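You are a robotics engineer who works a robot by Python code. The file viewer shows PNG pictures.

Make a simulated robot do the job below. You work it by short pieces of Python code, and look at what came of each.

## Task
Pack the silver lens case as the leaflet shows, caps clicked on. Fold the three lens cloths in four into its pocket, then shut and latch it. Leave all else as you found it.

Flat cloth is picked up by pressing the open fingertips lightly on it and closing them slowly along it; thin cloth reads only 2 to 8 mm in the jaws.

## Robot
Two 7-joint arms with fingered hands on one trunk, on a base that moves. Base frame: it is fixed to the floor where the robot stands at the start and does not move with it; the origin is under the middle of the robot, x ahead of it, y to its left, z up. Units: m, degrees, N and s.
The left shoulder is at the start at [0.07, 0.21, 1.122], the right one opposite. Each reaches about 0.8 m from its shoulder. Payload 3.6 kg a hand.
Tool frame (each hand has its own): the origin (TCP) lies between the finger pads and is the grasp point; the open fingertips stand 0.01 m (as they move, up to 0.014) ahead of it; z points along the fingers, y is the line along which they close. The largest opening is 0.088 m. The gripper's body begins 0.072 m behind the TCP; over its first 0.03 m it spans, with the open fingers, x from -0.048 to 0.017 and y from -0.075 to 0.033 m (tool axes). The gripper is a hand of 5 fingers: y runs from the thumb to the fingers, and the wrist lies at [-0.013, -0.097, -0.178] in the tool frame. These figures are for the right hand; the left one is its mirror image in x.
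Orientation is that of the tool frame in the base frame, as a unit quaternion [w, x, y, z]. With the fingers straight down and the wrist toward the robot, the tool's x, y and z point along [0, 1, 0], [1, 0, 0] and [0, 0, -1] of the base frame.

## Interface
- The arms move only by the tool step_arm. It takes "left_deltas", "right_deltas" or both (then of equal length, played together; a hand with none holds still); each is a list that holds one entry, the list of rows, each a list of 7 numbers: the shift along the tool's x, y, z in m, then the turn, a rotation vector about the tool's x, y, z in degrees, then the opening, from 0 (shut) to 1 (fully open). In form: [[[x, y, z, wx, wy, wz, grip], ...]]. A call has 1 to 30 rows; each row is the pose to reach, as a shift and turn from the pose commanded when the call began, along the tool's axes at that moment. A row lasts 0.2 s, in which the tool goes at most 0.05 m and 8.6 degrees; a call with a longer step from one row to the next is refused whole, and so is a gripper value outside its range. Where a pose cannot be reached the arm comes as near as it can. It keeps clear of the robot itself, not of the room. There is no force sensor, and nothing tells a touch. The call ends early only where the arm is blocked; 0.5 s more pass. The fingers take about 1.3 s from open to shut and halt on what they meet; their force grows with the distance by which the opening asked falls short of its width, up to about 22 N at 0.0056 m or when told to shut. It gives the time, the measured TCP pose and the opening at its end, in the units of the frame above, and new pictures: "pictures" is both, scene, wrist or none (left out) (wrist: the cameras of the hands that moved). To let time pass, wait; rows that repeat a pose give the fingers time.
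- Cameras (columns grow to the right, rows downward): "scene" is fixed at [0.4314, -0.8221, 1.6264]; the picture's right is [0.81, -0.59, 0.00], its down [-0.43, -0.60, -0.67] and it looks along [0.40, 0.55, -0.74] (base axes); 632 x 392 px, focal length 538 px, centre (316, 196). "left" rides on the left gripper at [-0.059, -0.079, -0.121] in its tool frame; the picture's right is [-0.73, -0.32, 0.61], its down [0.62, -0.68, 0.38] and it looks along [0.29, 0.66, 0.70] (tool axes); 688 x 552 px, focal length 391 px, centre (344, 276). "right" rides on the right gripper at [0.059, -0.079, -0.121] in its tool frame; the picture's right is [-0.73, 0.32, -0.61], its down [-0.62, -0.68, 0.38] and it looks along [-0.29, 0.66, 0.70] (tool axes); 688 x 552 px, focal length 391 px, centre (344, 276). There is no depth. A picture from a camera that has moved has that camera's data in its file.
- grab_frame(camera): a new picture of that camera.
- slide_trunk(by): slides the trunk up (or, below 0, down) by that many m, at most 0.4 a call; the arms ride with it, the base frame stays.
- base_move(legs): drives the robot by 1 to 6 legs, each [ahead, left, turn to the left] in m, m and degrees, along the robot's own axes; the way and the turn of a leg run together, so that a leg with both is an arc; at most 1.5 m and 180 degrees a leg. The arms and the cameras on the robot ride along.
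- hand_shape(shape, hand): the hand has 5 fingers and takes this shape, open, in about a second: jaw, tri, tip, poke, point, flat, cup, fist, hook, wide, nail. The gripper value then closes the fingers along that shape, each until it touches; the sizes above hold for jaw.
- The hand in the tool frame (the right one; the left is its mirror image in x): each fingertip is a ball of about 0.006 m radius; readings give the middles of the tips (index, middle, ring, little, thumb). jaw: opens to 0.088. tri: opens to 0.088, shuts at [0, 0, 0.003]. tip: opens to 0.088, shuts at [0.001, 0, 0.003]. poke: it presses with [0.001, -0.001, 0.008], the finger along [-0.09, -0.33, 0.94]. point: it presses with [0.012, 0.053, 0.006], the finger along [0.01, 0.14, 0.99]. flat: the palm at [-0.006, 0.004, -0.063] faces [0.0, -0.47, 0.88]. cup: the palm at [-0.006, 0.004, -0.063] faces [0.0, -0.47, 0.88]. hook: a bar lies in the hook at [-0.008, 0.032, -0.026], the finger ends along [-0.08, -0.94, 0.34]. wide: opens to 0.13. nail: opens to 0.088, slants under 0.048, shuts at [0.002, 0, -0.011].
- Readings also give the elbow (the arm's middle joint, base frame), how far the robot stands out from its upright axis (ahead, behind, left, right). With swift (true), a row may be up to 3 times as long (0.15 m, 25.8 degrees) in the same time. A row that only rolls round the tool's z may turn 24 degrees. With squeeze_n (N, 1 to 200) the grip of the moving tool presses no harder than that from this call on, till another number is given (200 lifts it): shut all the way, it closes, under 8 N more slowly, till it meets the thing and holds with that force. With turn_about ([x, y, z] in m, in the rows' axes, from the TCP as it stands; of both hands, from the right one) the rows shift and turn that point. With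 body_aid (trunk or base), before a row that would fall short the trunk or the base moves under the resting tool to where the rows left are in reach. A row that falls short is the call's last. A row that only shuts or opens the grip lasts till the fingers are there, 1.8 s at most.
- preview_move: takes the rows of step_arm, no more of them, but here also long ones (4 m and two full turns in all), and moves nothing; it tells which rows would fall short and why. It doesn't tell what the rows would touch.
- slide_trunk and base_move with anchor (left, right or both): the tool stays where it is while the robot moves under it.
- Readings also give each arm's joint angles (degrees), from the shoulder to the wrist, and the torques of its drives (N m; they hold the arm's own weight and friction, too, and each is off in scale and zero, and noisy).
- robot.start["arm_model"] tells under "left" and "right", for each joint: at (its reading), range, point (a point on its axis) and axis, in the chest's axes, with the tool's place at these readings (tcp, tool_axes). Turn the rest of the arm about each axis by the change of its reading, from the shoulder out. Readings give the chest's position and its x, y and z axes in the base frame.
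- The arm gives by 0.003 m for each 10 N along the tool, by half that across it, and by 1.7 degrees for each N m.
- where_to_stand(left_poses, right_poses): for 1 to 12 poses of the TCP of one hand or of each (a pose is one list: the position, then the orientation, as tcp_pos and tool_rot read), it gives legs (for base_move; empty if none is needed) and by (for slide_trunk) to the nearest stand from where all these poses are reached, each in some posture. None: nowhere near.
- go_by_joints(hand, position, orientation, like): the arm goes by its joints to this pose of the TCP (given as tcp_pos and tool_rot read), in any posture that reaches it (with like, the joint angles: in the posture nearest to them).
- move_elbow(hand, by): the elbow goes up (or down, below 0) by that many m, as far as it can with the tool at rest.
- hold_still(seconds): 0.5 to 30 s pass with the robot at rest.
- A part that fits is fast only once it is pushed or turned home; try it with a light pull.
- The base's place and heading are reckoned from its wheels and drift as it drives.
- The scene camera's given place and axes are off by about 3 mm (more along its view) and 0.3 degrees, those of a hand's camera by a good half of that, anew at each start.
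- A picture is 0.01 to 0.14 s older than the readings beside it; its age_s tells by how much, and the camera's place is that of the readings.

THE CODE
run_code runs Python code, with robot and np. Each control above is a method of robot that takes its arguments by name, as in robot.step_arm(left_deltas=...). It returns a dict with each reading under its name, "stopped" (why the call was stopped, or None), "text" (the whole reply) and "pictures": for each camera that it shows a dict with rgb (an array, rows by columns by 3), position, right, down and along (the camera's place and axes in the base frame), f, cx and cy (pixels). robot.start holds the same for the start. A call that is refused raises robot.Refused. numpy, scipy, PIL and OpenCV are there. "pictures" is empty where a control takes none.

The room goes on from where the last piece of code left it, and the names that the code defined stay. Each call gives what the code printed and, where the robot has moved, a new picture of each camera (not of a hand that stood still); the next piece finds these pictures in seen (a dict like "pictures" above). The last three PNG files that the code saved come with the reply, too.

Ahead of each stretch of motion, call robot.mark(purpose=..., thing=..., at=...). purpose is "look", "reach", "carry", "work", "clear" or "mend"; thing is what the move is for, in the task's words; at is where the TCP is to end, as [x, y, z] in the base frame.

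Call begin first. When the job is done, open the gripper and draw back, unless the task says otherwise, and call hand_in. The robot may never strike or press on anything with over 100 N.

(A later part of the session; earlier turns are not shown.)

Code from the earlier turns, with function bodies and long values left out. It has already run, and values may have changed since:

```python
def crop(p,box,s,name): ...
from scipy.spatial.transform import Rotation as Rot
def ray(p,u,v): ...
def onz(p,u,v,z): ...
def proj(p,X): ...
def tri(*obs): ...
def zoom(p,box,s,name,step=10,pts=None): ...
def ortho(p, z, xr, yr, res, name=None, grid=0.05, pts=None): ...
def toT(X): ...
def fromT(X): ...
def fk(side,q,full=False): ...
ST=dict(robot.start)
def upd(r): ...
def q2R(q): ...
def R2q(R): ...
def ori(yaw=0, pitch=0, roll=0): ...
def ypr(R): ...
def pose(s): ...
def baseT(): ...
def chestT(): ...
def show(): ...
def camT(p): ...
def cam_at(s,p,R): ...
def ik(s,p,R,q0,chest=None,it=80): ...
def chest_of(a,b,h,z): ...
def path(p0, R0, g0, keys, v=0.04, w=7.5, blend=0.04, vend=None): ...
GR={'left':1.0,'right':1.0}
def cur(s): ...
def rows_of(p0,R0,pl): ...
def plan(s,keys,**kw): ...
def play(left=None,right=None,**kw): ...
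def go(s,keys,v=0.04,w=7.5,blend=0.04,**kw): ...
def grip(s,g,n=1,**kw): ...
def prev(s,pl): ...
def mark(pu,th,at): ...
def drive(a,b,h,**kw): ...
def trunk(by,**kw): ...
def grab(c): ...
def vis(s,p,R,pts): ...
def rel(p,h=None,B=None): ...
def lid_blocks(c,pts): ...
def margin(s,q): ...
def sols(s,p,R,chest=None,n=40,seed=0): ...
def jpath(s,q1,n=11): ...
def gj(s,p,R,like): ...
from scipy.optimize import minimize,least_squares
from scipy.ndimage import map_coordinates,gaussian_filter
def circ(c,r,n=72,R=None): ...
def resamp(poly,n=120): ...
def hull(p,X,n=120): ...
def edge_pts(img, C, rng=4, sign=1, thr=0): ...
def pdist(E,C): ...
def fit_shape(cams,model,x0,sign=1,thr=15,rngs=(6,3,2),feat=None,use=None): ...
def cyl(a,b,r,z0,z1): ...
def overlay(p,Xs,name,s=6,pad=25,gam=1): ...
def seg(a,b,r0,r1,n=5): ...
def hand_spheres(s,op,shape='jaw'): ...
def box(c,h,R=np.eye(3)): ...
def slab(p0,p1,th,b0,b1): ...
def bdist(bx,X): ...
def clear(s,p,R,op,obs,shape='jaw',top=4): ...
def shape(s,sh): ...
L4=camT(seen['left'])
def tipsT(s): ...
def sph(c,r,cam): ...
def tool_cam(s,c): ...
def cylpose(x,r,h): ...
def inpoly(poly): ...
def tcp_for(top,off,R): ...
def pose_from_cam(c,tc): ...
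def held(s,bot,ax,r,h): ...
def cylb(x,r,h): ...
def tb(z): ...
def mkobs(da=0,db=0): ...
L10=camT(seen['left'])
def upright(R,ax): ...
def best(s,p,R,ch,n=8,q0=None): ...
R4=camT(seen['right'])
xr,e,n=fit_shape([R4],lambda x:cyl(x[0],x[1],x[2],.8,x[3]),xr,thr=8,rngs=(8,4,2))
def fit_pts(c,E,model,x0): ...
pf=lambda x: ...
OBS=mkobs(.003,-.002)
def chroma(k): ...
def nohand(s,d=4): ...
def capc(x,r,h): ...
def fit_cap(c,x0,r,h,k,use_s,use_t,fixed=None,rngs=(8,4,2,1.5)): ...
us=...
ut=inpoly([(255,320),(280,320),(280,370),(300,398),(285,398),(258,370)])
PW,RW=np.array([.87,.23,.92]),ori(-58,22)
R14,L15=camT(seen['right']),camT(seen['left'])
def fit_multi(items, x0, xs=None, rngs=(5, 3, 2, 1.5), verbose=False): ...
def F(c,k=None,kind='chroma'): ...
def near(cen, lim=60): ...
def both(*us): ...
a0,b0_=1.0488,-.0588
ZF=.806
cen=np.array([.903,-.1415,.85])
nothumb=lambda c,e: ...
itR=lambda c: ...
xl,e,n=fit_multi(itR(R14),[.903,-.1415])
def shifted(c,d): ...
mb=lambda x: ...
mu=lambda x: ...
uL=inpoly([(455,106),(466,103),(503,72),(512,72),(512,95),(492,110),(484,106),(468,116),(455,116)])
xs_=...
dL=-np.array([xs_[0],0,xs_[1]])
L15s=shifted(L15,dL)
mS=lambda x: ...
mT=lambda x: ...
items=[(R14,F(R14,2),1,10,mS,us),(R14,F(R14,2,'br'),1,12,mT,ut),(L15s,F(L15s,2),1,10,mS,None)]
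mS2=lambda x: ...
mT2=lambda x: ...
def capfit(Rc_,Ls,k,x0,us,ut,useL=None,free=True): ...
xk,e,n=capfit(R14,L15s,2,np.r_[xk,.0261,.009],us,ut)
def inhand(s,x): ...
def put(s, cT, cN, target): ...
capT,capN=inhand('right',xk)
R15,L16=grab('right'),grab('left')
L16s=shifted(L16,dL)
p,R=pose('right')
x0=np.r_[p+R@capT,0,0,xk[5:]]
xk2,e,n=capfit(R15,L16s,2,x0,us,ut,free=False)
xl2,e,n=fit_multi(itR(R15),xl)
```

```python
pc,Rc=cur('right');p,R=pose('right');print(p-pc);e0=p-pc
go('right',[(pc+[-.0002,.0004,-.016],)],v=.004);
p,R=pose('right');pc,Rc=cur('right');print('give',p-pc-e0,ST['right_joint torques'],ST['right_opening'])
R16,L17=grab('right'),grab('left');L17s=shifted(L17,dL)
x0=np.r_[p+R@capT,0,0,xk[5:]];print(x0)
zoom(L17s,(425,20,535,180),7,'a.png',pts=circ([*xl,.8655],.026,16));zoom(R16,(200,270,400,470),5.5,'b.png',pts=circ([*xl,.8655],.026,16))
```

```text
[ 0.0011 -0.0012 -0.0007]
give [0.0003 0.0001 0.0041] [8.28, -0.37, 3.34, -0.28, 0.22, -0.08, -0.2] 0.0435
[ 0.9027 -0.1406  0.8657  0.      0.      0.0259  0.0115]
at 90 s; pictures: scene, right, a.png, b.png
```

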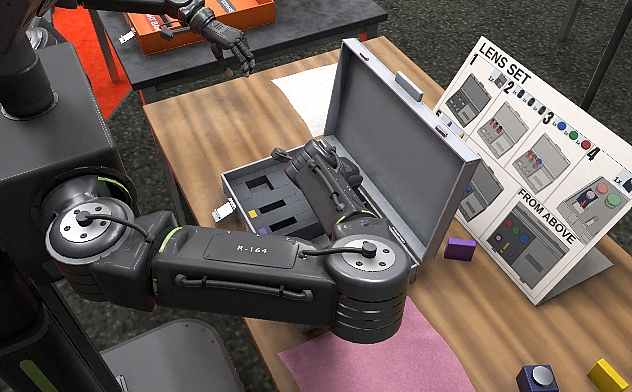

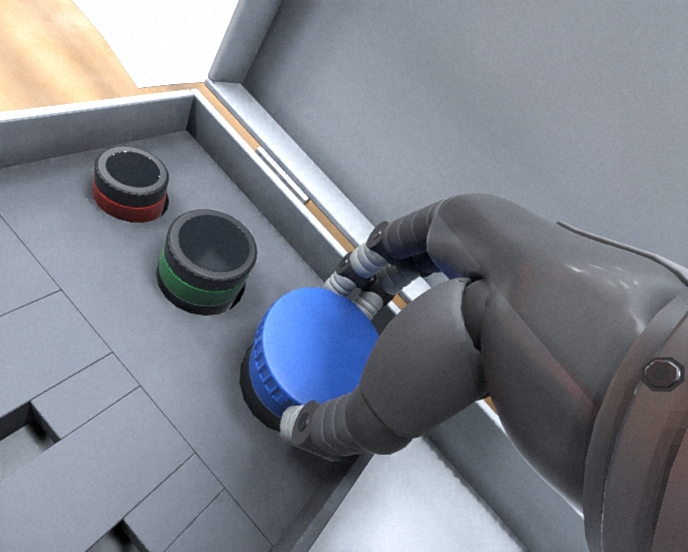

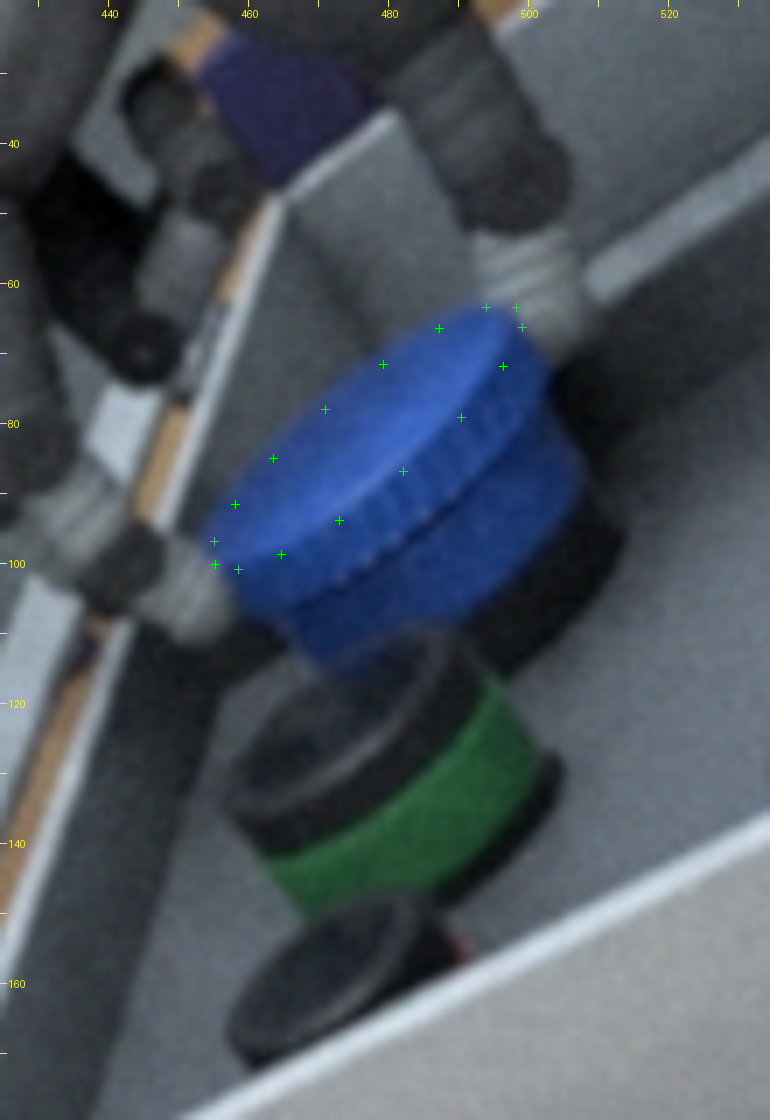

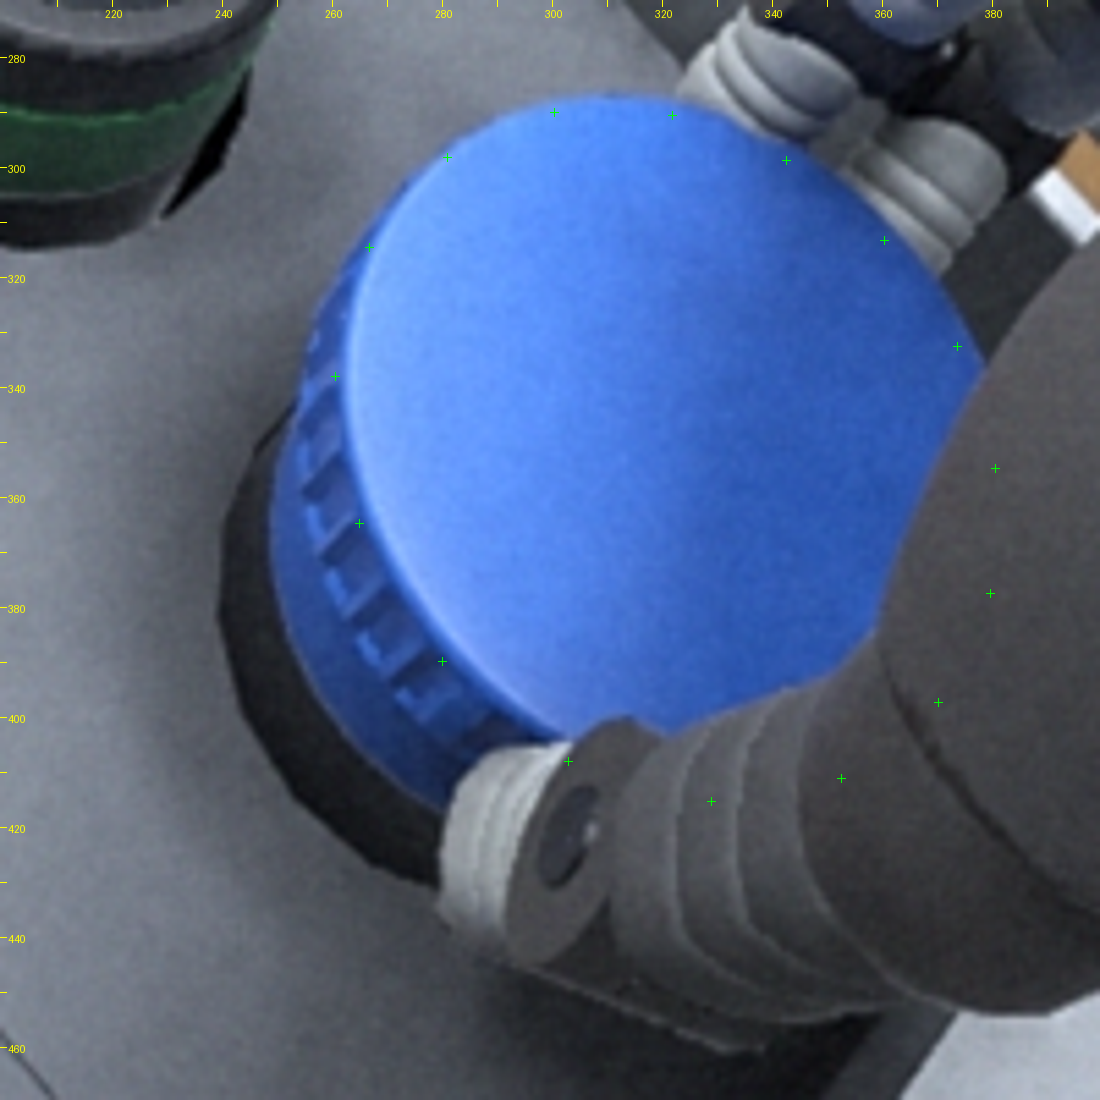

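```python
def press(s,dz,n=2,**kw):
    pc,Rc=cur(s);pl=[(pc+np.array([0,0,dz])*(i+1)/n,Rc,GR[s]) for i in range(n)]
    play(**{s:pl},**kw);p,R=pose(s);print('tcp',p,'give',p-cur(s)[0]-e0,'open',ST[s+'_opening'],ST[s+'_fingertips'][0],ST[s+'_fingertips'][4])
press('right',-.0045,3,squeeze_n=22)
R17,L18=grab('right'),grab('left');L18s=shifted(L18,dL)
zoom(L18s,(425,20,535,180),7,'a.png',pts=circ([*xl,.8655],.026,16));zoom(R17,(200,270,400,470),5.5,'b.png',pts=circ([*xl,.8655],.026,16))
```

```text
right off by [ 0.0012 -0.0008  0.0057]
tcp [ 0.903  -0.1433  0.8638] give [0.0001 0.0004 0.0064] open 0.04 [0.0088, 0.0261, 0.004] [-0.0004, -0.0304, 0.0021]
at 91 s; pictures: scene, right, a.png, b.png
```

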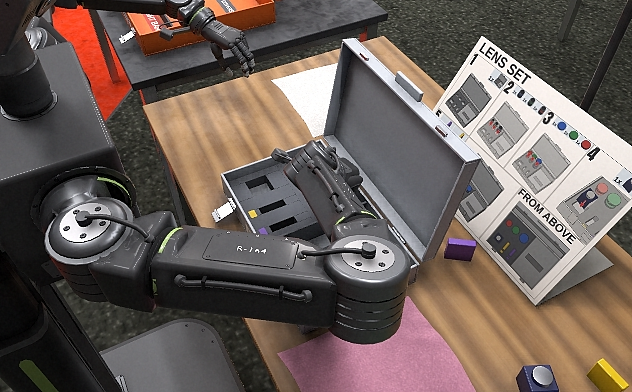

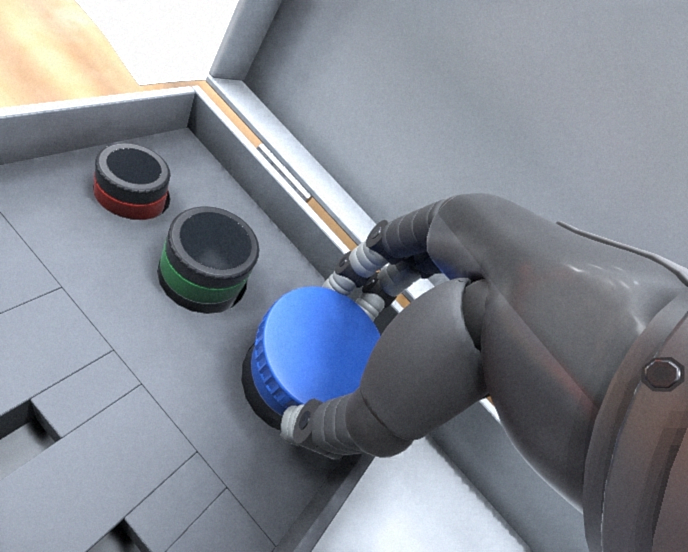

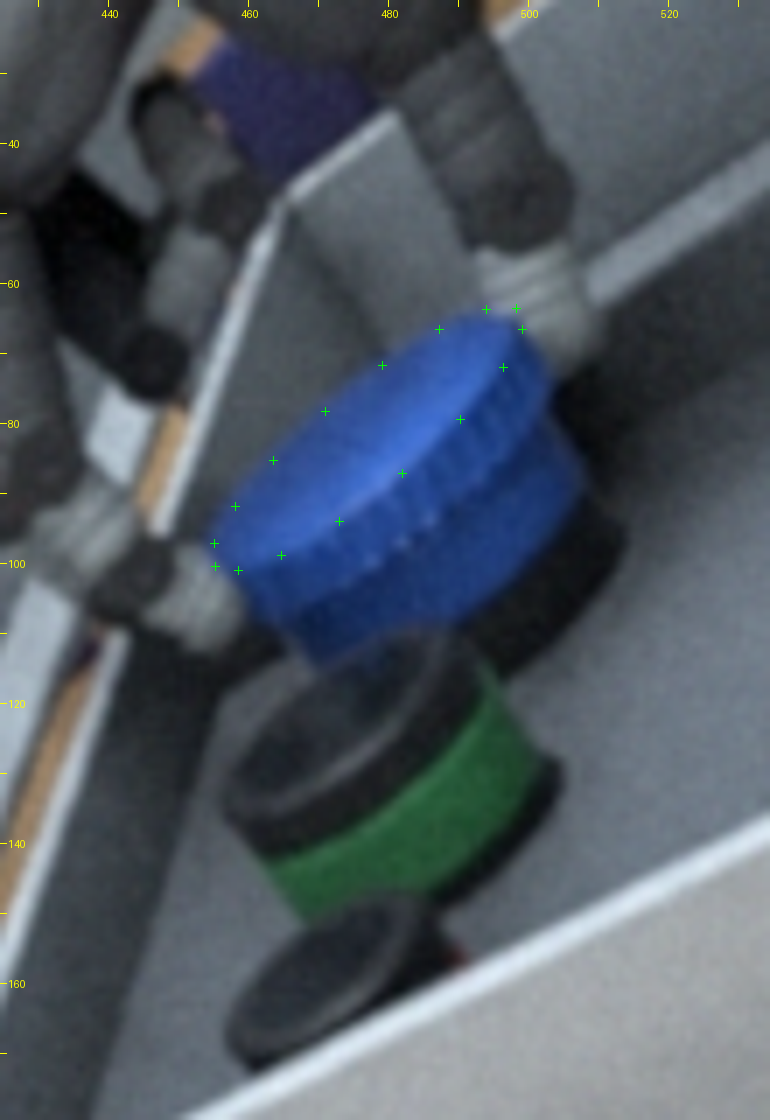

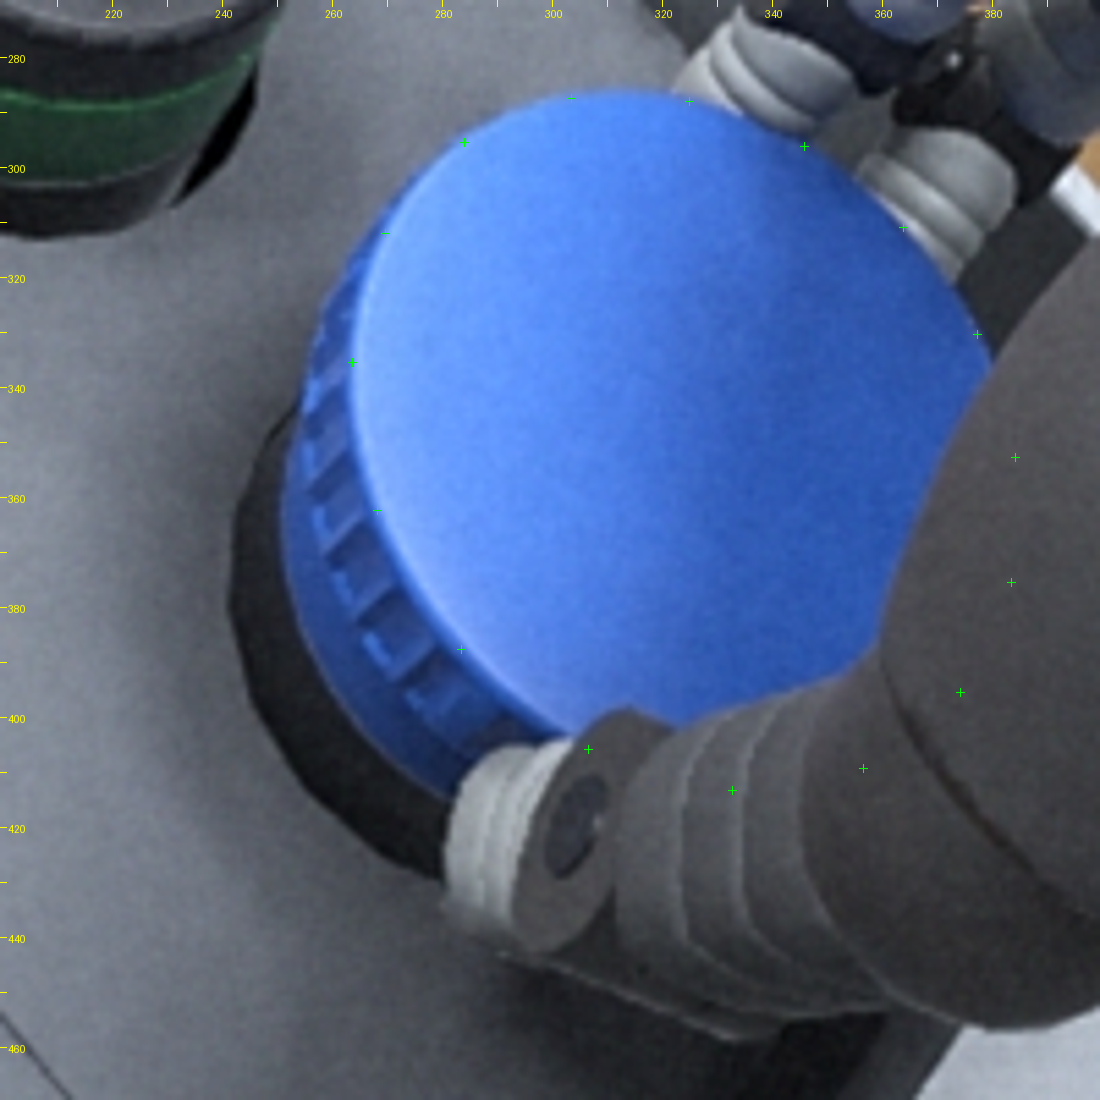

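```python
press('right',+.0135,4)
R18,L19=grab('right'),grab('left');L19s=shifted(L19,dL)
zoom(L19s,(425,20,535,180),7,'a.png',pts=np.r_[circ([*xl,.8655],.026,16),circ([*xl,ZF+.0345],.023,16)]);zoom(R18,(200,270,400,470),5.5,'b.png')
```

```text
tcp [ 0.9031 -0.1441  0.8707] give [ 0.0002 -0.0004 -0.0002] open 0.0409 [0.0078, 0.0255, 0.0043] [-0.001, -0.0319, 0.0031]
at 92 s; pictures: scene, right, a.png, b.png
```

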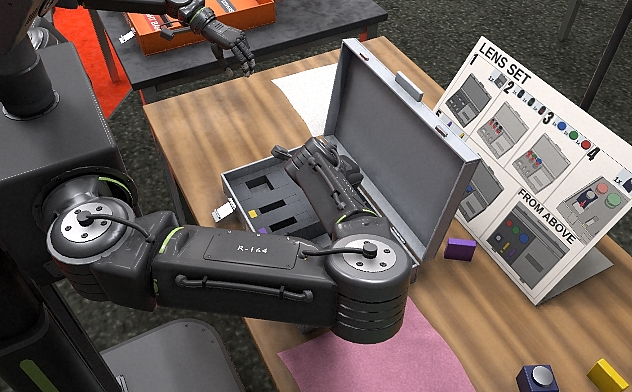

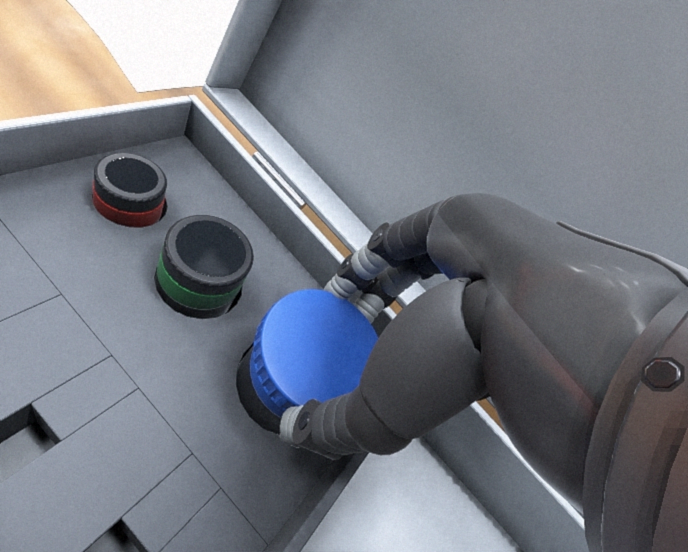

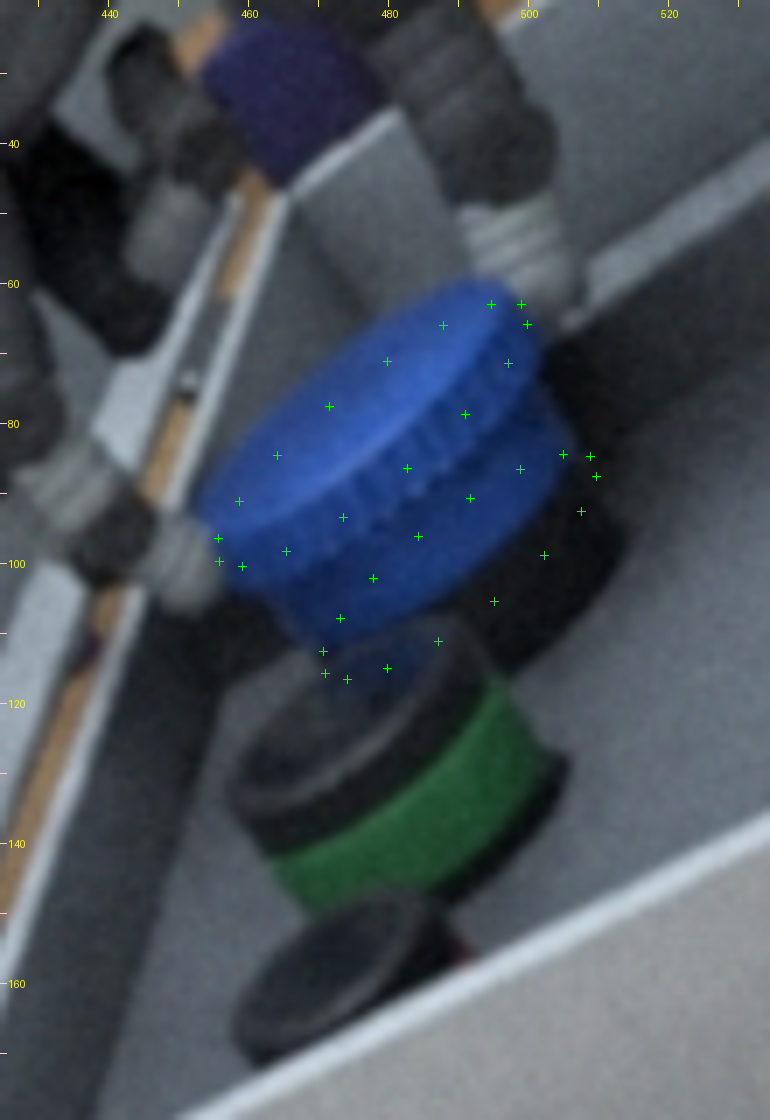

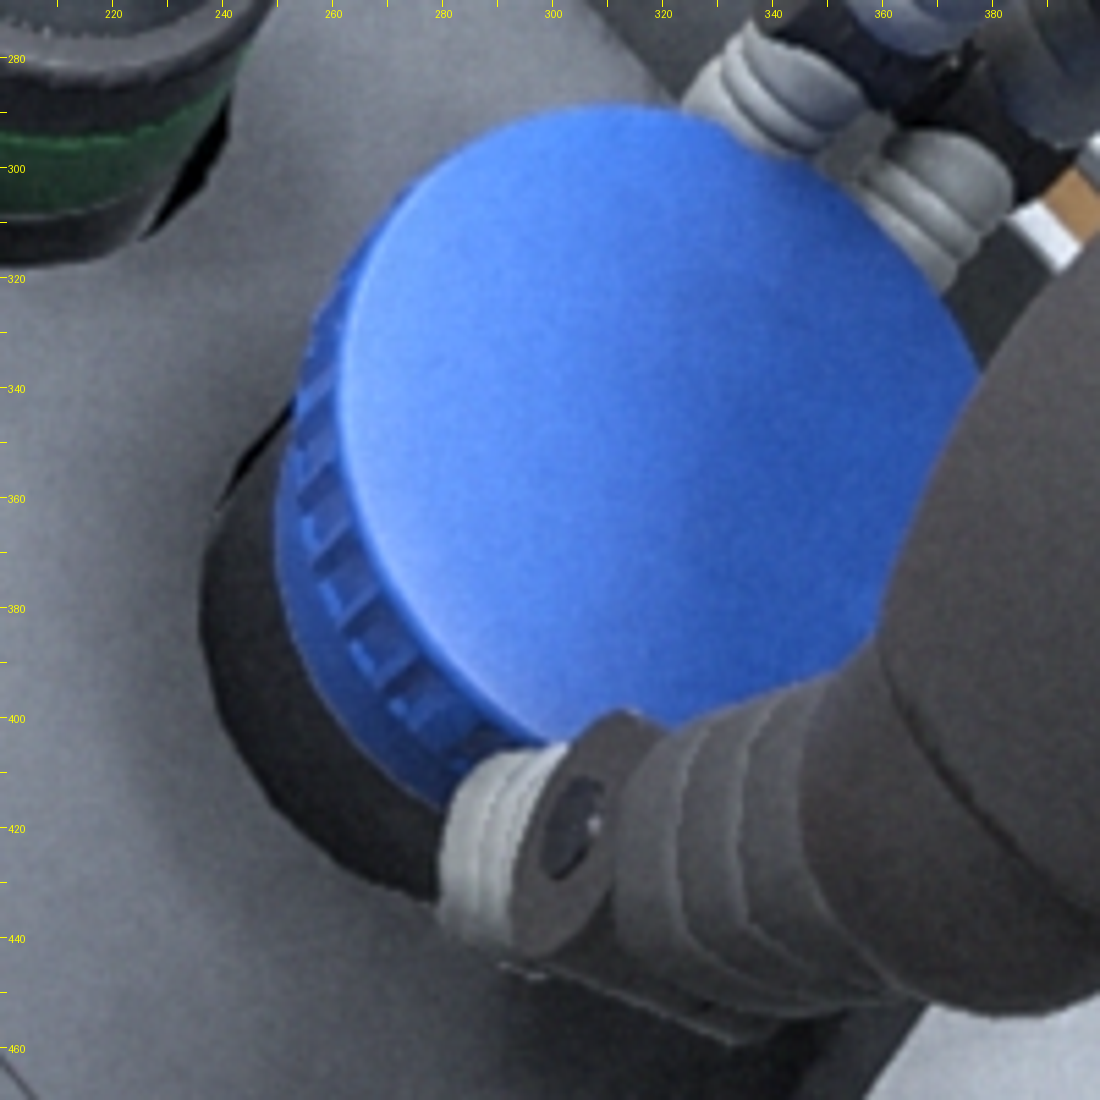

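```python
print('left clearance at the next stand',clear('left',PW+[.09,-.125,0],RW,.044,OBS,'tri',2))
press('right',-.007,3)
pc,Rc=cur('right')
mark('clear','blue cap',pc+[0,0,.03])
grip('right',.72)
mark('reach','green cap',[1.187,-.673,.81])
go('right',[(pc+[0,0,.03],Rc,.72),([.88,-.28,.915],ori(20),.7),([.92,-.47,.92],ori(8),.7)],blend=.05)
R19=grab('right');L20=grab('left')
drive(.52,-.22,0);show()
zoom(L20,(425,20,535,180),7,'a.png')
```

```text
left clearance at the next stand [(0.0603, 'fingers', 'lidL'), (0.0666, 'fingers', 'lidP')]
tcp [ 0.9031 -0.1431  0.8652] give [0.0002 0.0006 0.0013] open 0.0406 [0.0079, 0.0257, 0.003] [-0.0001, -0.0329, 0.0016]
left [0.9603 0.1    0.9208] ypr [-58.6  22.1   0.1] open 0.0438 tri q [113.9, 91.9, -126.5, 108.3, 142.0, -42.7, -72.7] elb [0.608 0.296 1.112]
right [ 1.0072 -0.6006  0.9198] ypr [ 7.6  0.1 -0.1] open 0.0609 tri q [105.3, 85.1, -110.7, 113.0, 73.3, -50.0, 26.4] elb [ 0.641 -0.735  1.126]
base [ 0.5213 -0.2196 -0.05  ] chest z 1.1221 t 100.6 stopped None
at 101 s; pictures: scene, right, left, a.png
```

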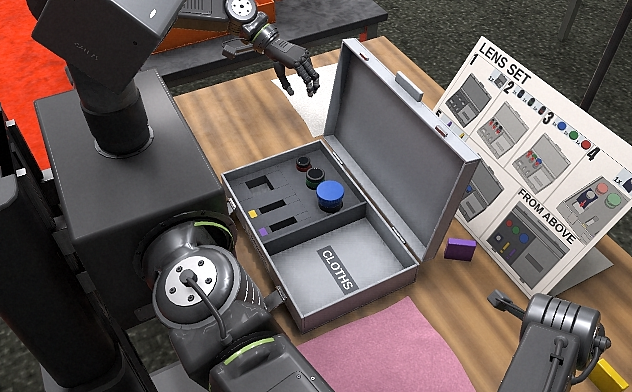

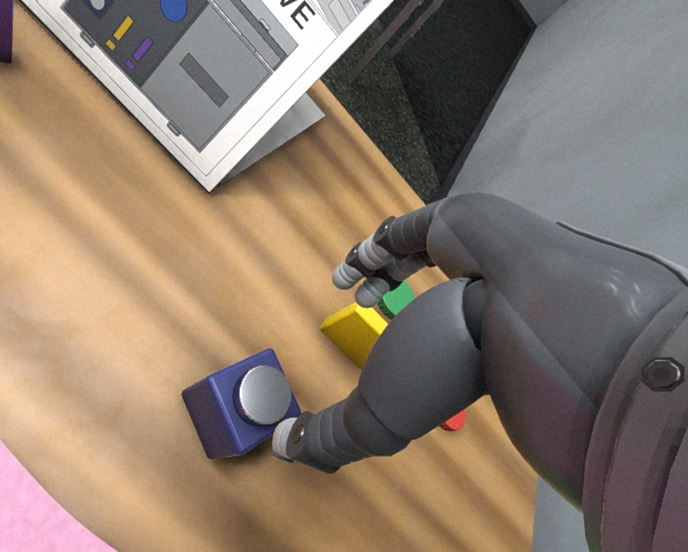

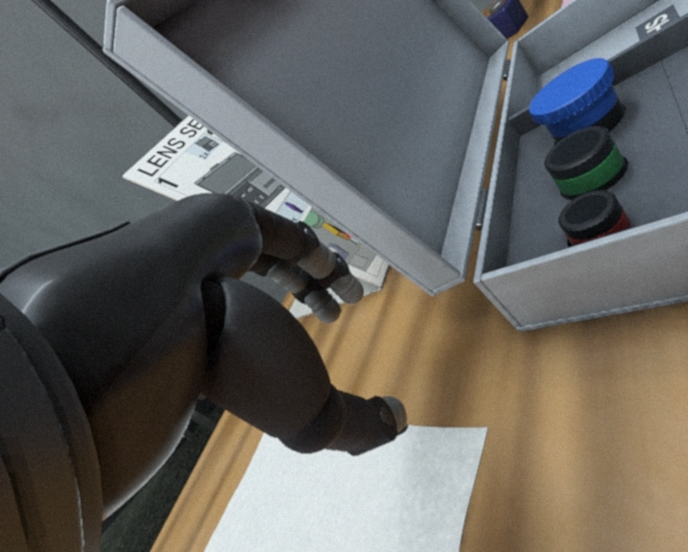

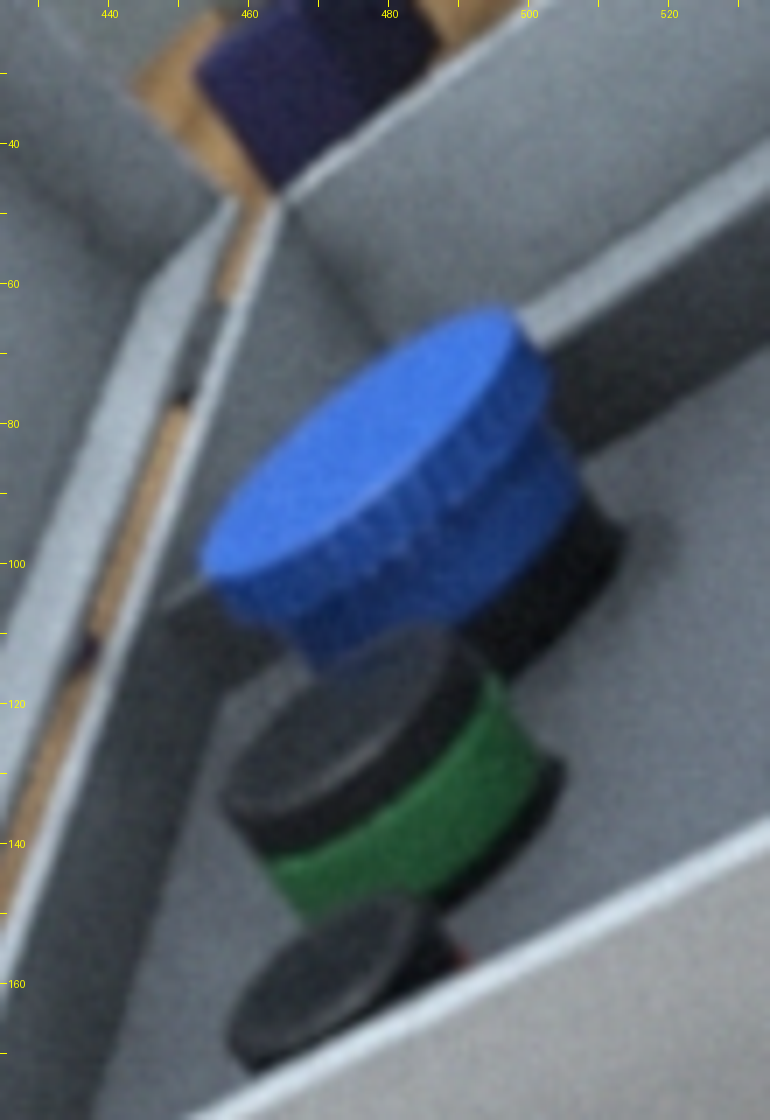

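```python
Rcap=ori(-10);pcap=np.array([1.188,-.673,.8105])
pl=plan('right',[([1.175,-.67,.895],Rcap,.68),(pcap+[0,0,.04],Rcap,.68)],blend=.03)
t=prev('right',pl+[(pcap,Rcap,.7)]);print(t)
if 'every row' in t:
    play(right=pl);show()
    R20=grab('right')
    xc,e,n=fit_shape([R20],lambda x:cyl(x[0],x[1],x[2],.8,x[3]),[1.188,-.673,.022,.809],thr=8,rngs=(12,6,2),feat=chroma(1),use=lambda c,e:e[:,0]+e[:,1]*1.3<825);print(xc,e,n)
    overlay(R20,[cyl(xc[0],xc[1],xc[2],.8,xc[3]),circ([xc[0],xc[1],xc[3]],xc[2])],'a.png')
```

```text
every row is in reach
right fingertips at the last pose, as now bent (base frame): [[1.117, -0.842, 0.807], [1.113, -0.855, 0.807], [1.067, -0.855, 0.857], [1.064, -0.863, 0.862], [1.044, -0.825, 0.808]]
left [0.9607 0.0998 0.9207] ypr [-58.6  22.   -0. ] open 0.0438 tri q [113.9, 92.1, -126.5, 108.4, 141.9, -42.6, -72.7] elb [0.607 0.296 1.112]
right [ 1.1889 -0.6737  0.8503] ypr [-10.    0.1   0.3] open 0.0592 tri q [87.1, 49.6, -106.5, 52.1, 89.6, -37.9, 17.5] elb [ 0.806 -0.648  1.104]
base [ 0.5212 -0.2196 -0.05  ] chest z 1.1228 t 102.6 stopped None
[ 1.1876 -0.6754  0.0224  0.8076] 0.10039831893957711 89
a.png box [202, 306, 344, 456] scale 6
at 103 s; pictures: scene, right, a.png
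```

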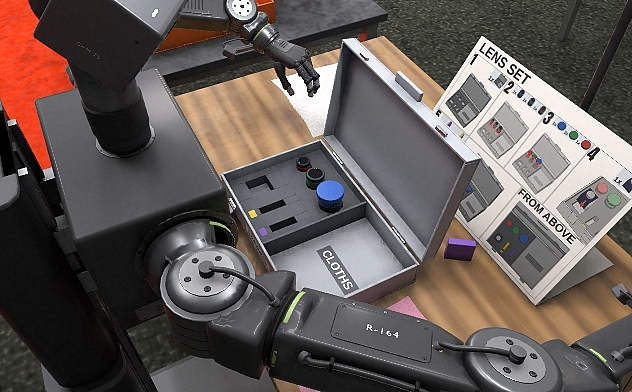

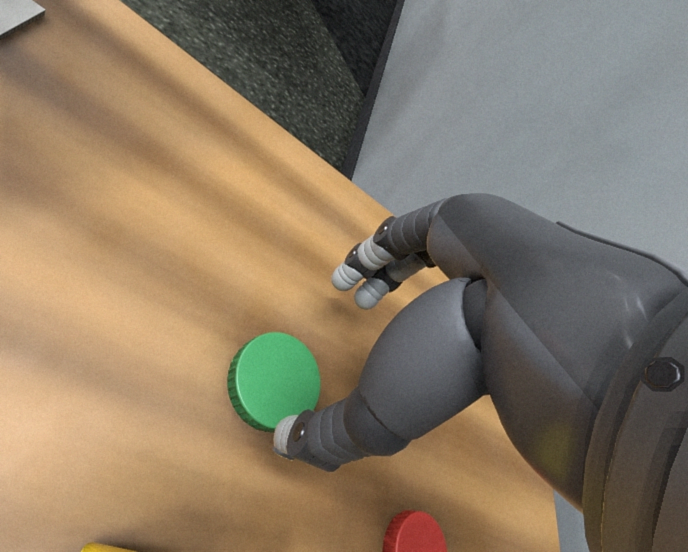

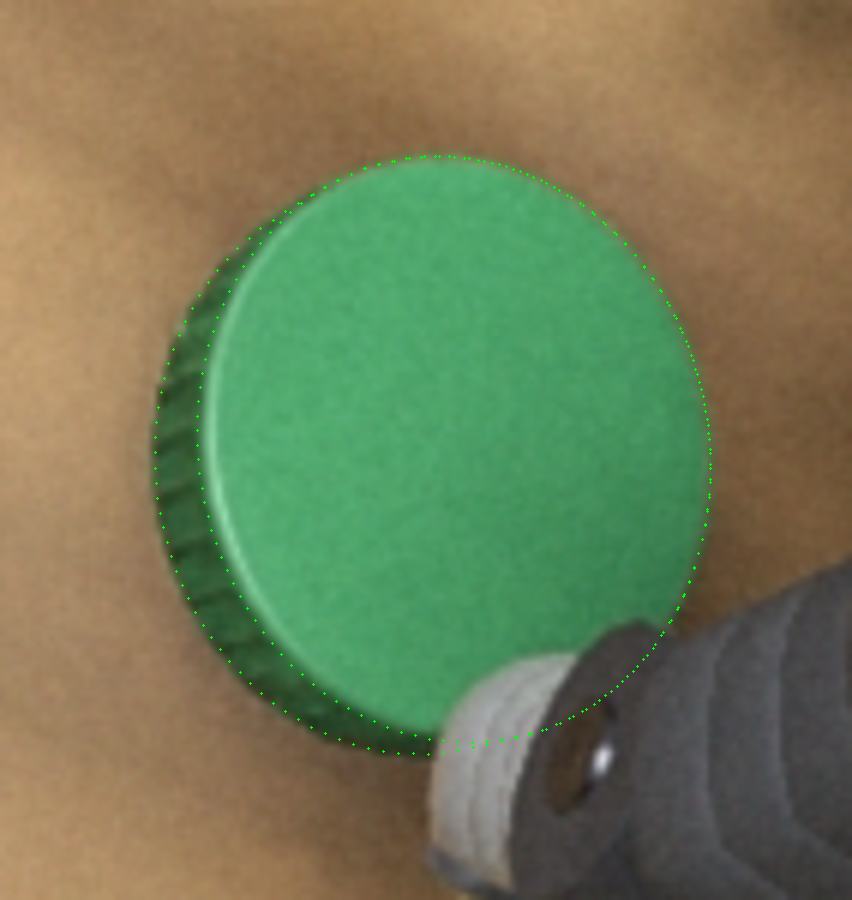

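```python
p,R=pose('right');e0=p-cur('right')[0];print(e0)
pcap=np.array([xc[0],xc[1],.8107])-Rcap@np.array([.0007,.0012,0])-e0
go('right',[(pcap+[0,0,.015],Rcap,.63),(pcap,Rcap,.61)],v=.015,blend=.008)
grip('right',0,squeeze_n=12);show();print(ST['right_fingertips'])
R21=grab('right');p21,R21r=pose('right');zoom(R21,(235,270,395,440),6,'a.png')
```

```text
[ 0.0009 -0.0007 -0.0002]
left [0.9608 0.0998 0.9206] ypr [-58.6  22.   -0. ] open 0.0438 tri q [113.9, 92.0, -126.5, 108.4, 141.9, -42.6, -72.8] elb [0.607 0.296 1.112]
right [ 1.1866 -0.6756  0.8106] ypr [-10.    0.3   0.2] open 0.0389 tri q [81.6, 47.8, -105.1, 48.4, 90.3, -33.7, 15.9] elb [ 0.81  -0.64   1.082]
base [ 0.5212 -0.2196 -0.05  ] chest z 1.1228 t 105.2 stopped None
[[0.0071, 0.0251, 0.0032], [-0.0079, 0.0247, 0.0035], [-0.0215, -0.0064, -0.0493], [-0.0297, -0.0079, -0.0535], [0.0005, -0.0265, 0.0025]]
at 105 s; pictures: scene, right, a.png
```

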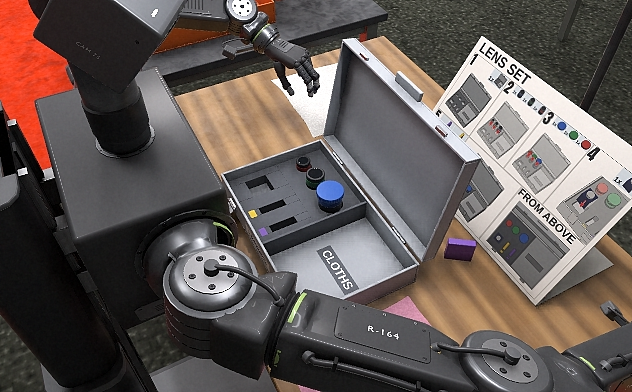

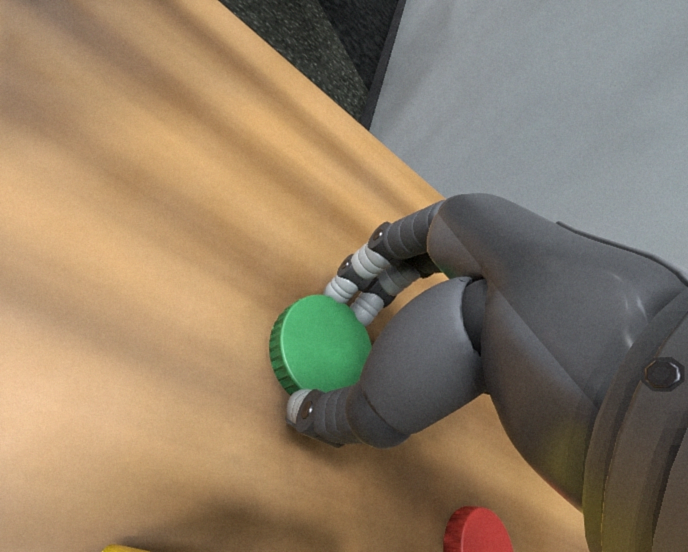

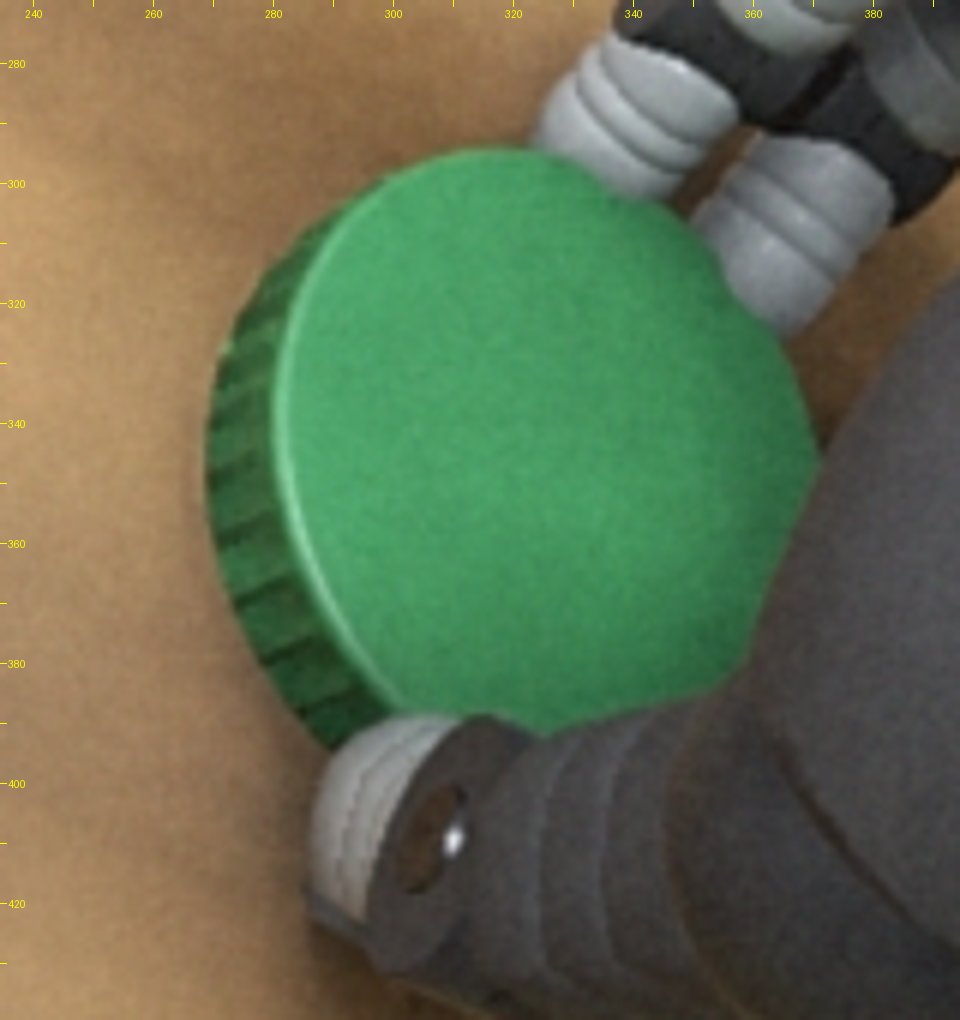

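```python
def armclear(s,pts,obs):
    X=np.array(seg(pts[1],pts[3],.06,.07,6)+seg(pts[3],pts[5],.065,.05,6));return min((round(float((bdist(b,X[:,:3])-X[:,3]).min()),3),n) for n,b in obs.items())
def check(s,pl,op=.05,shape='tri',skip=0):
    t=prev(s,pl);q=ST[s+'_joint angles'];ac=[];m=[]
    for P_,R_,g in pl:
        q,e,pt=ik(s,P_,R_,q);ac.append(armclear(s,pt,OBS));m.append(margin(s,q))
    cl=min(clear(s,P_,R_,op,OBS,shape,1)[0] for P_,R_,g in pl[skip:])
    print(t.split('\n')[0],'| hand',cl,'| arm',min(ac),'| margin',round(min(m),1),'end q',q.round(0),'elbow',pt[3].round(2));return 'every row' in t
pc,Rc=cur('right')
for yaw in (28,38):
    Rk=ori(yaw);pk=np.array([.903,-.078,.879])
    pr=plan('right',[(pc+[0,0,.075],),([.95,-.52,.915],ori(15)),([.885,-.33,.915],ori(40)),([.89,-.15,.905],ori(yaw+4)),(pk,Rk)],blend=.05)
    check('right',pr+[(pk-[0,0,.026],Rk,0)],skip=2)
```

```text
right hand would fall short: row 15 (row 15: joint 4 at its end (1 is at the shoulder); short by 0.039 m and 2.0 degrees; another posture of the arm reaches the last pose; with body_aid the robot looks for a place from which the rows are in reach) | hand (0.0135, 'fingers', 'foam') | arm (0.054, 'lidR') | margin 1.0 end q [  88.    1. -105.  110.   44.  -75.   92.] elbow [ 0.89 -0.41  1.1 ]
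right hand would fall short: row 15 (row 15: joint 4 at its end (1 is at the shoulder); short by 0.039 m and 3.0 degrees; another posture of the arm reaches the last pose; with body_aid the robot looks for a place from which the rows are in reach) | hand (0.0135, 'fingers', 'foam') | arm (0.06, 'lidR') | margin 1.0 end q [  88.    4. -105.  111.   44.  -67.   83.] elbow [ 0.89 -0.42  1.1 ]
at 105 s; pictures: scene
```

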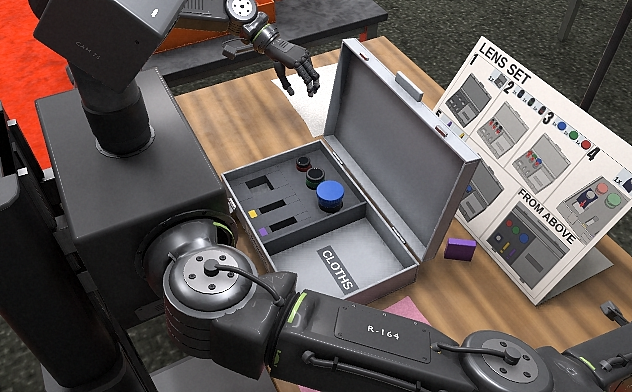

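```python
Rk=ori(32);pk=np.array([.903,-.078,.879])
for ym,am in ((55,.90),(65,.895)):
    pr=plan('right',[(pc+[0,0,.075],),([.97,-.53,.905],ori(30)),([am,-.40,.895],ori(ym)),([am,-.28,.895],ori(ym)),([.895,-.13,.90],ori(38)),(pk+[0,0,.012],Rk),(pk,Rk)],blend=.05)
    ok=check('right',pr+[(pk-[0,0,.026],Rk,0)],skip=2);print(len(pr),min(clear('right',P_,R_,.04,OBS,'tri',1)[0] for P_,R_,g in pr[2:]))
    if ok: break
```

```text
every row is in reach | hand (0.0135, 'fingers', 'foam') | arm (0.057, 'lidR') | margin 4.2 end q [  84.    3. -102.  111.   42.  -75.   85.] elbow [ 0.89 -0.42  1.08]
22 (0.0254, 'fingers', 'lidR')
at 105 s; pictures: scene
```

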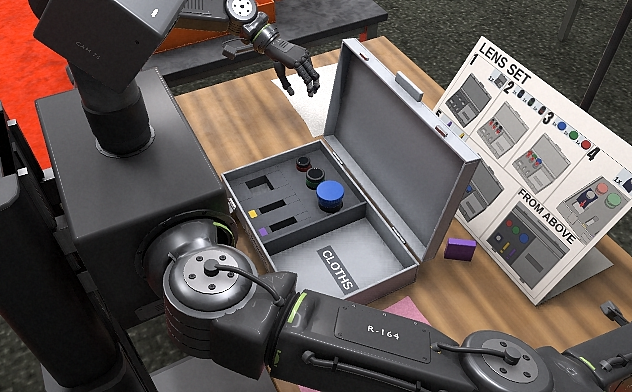

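```python
mark('carry','green cap',pk)
play(right=pr);show()
```

```text
left [0.9608 0.1006 0.9203] ypr [-58.6  22.1   0.1] open 0.0438 tri q [115.5, 92.1, -127.6, 108.6, 141.4, -42.8, -72.0] elb [0.607 0.296 1.11 ]
right [ 0.9036 -0.0789  0.8785] ypr [32.1  0.1 -0.2] open 0.0365 tri q [93.9, 2.3, -104.9, 112.8, 48.9, -71.0, 89.9] elb [ 0.894 -0.417  1.134]
base [ 0.5212 -0.2196 -0.05  ] chest z 1.1205 t 110.8 stopped None
at 111 s; pictures: scene, right
```

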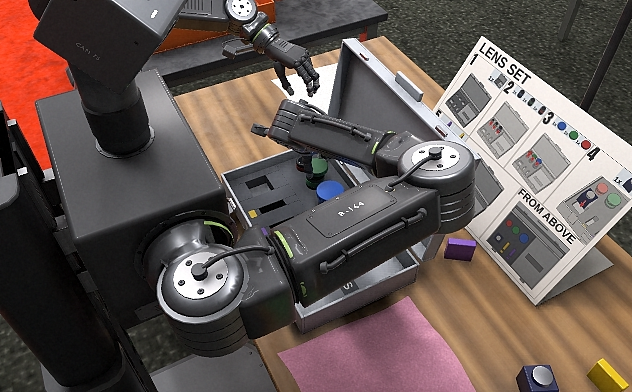

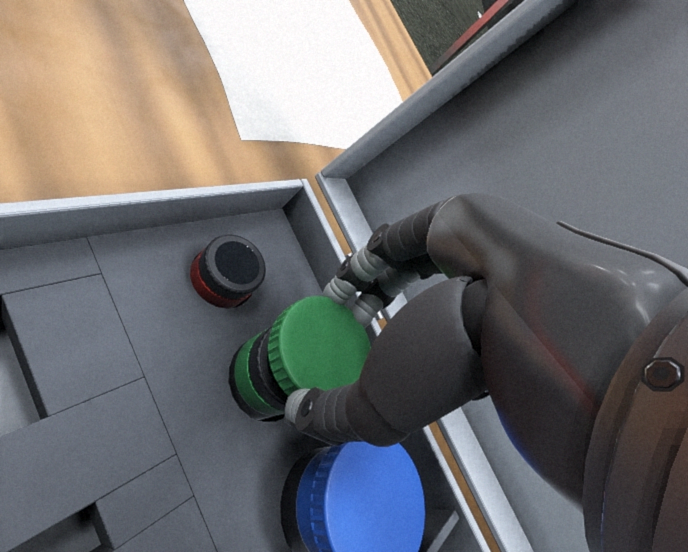

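```python
R22=camT(seen['right']);L21=grab('left')
ag,bg=1.2405,.0257
BG=[]
for z0,sg in ((.828,1),(.842,-1)):
    r=fit_multi([(L10,F(L10,1),sg,10,lambda x:circ([ag,bg,x[0]],.019),near(np.array([ag,bg,z0]),60))],[z0],rngs=(6,3,2));print(r);BG.append(r[0][0]-.8)
BR=[]
for z0,sg in ((.82,1),(.834,-1)):
    r=fit_multi([(R4,F(R4,0),sg,10,lambda x:circ([xr[0],xr[1],x[0]],.015),near(np.array([xr[0],xr[1],z0]),60))],[z0],rngs=(6,3,2));print(r);BR.append(r[0][0]-.8)
def lensfit(c,k,x0,band,r,use,left=False,lim=70):
    cen=np.array([x0[0],x0[1],ZF+band[1]])
    if left: m=lambda i:(lambda x:circ([x0[0]+x[0],x0[1],ZF+band[i]+x[1]],r));s0=[0,0]
    else: m=lambda i:(lambda x:circ([x[0],x[1],ZF+band[i]],r));s0=x0
    return fit_multi([(c,F(c,k),1,10,m(0),both(near(cen-[0,0,band[1]-band[0]],lim),use)),(c,F(c,k),-1,10,m(1),both(near(cen,lim),use))],s0,rngs=(6,3,2,1.5))
xl,e,n=lensfit(R22,1,[.903,-.078],BG,.019,lambda c,e:e[:,0]<280);print(xl,e,n)
xs_,e,n=lensfit(L21,1,xl,BG,.019,lambda c,e:e[:,0]>0,left=True,lim=80);print(xs_,e,n)
dL=-np.array([xs_[0],0,xs_[1]]);L21s=shifted(L21,dL)
usg=inpoly([(262,285),(324,285),(324,300),(346,310),(346,300),(380,330),(368,346),(330,380),(296,386),(286,398),(262,398)])
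utg=inpoly([(274,320),(292,320),(292,360),(308,386),(296,386),(276,360)])
p,R=pose('right')
xk,e,n=capfit(R22,L21s,1,np.r_[p+R@[.001,.0015,.001],0,0,.022,.0095],usg,utg);print(xk,np.degrees(xk[3:5]),e,n,inhand('right',xk))
overlay(L21s,[mS2(xk),mT2(xk),circ([*xl,ZF+BG[0]],.019),circ([*xl,ZF+BG[1]],.019)],'a.png',s=7,pad=12);overlay(R22,[mS2(xk),mT2(xk),circ([*xl,ZF+BG[0]],.019),circ([*xl,ZF+BG[1]],.019)],'b.png')
```

```text
(array([0.8269]), 0.17, [29])
(array([0.8425]), 0.27, [55])
(array([0.8182]), 0.2, [51])
(array([0.8352]), 0.17, [54])
[ 0.9029 -0.0773] 0.24 [48, 53]
[-0.0011  0.0029] 0.4 [45, 60]
[ 0.906  -0.0772  0.8756 -0.0124 -0.0238  0.022   0.0108] [-0.7121 -1.3621] 0.17 [65, 31, 105] (array([0.0002, 0.0029, 0.0029]), array([ 0.0198, -0.0114, -0.9997]))
a.png box [505, 84, 636, 206] scale 7
b.png box [208, 270, 396, 440] scale 5.851
at 111 s; pictures: a.png, b.png
```

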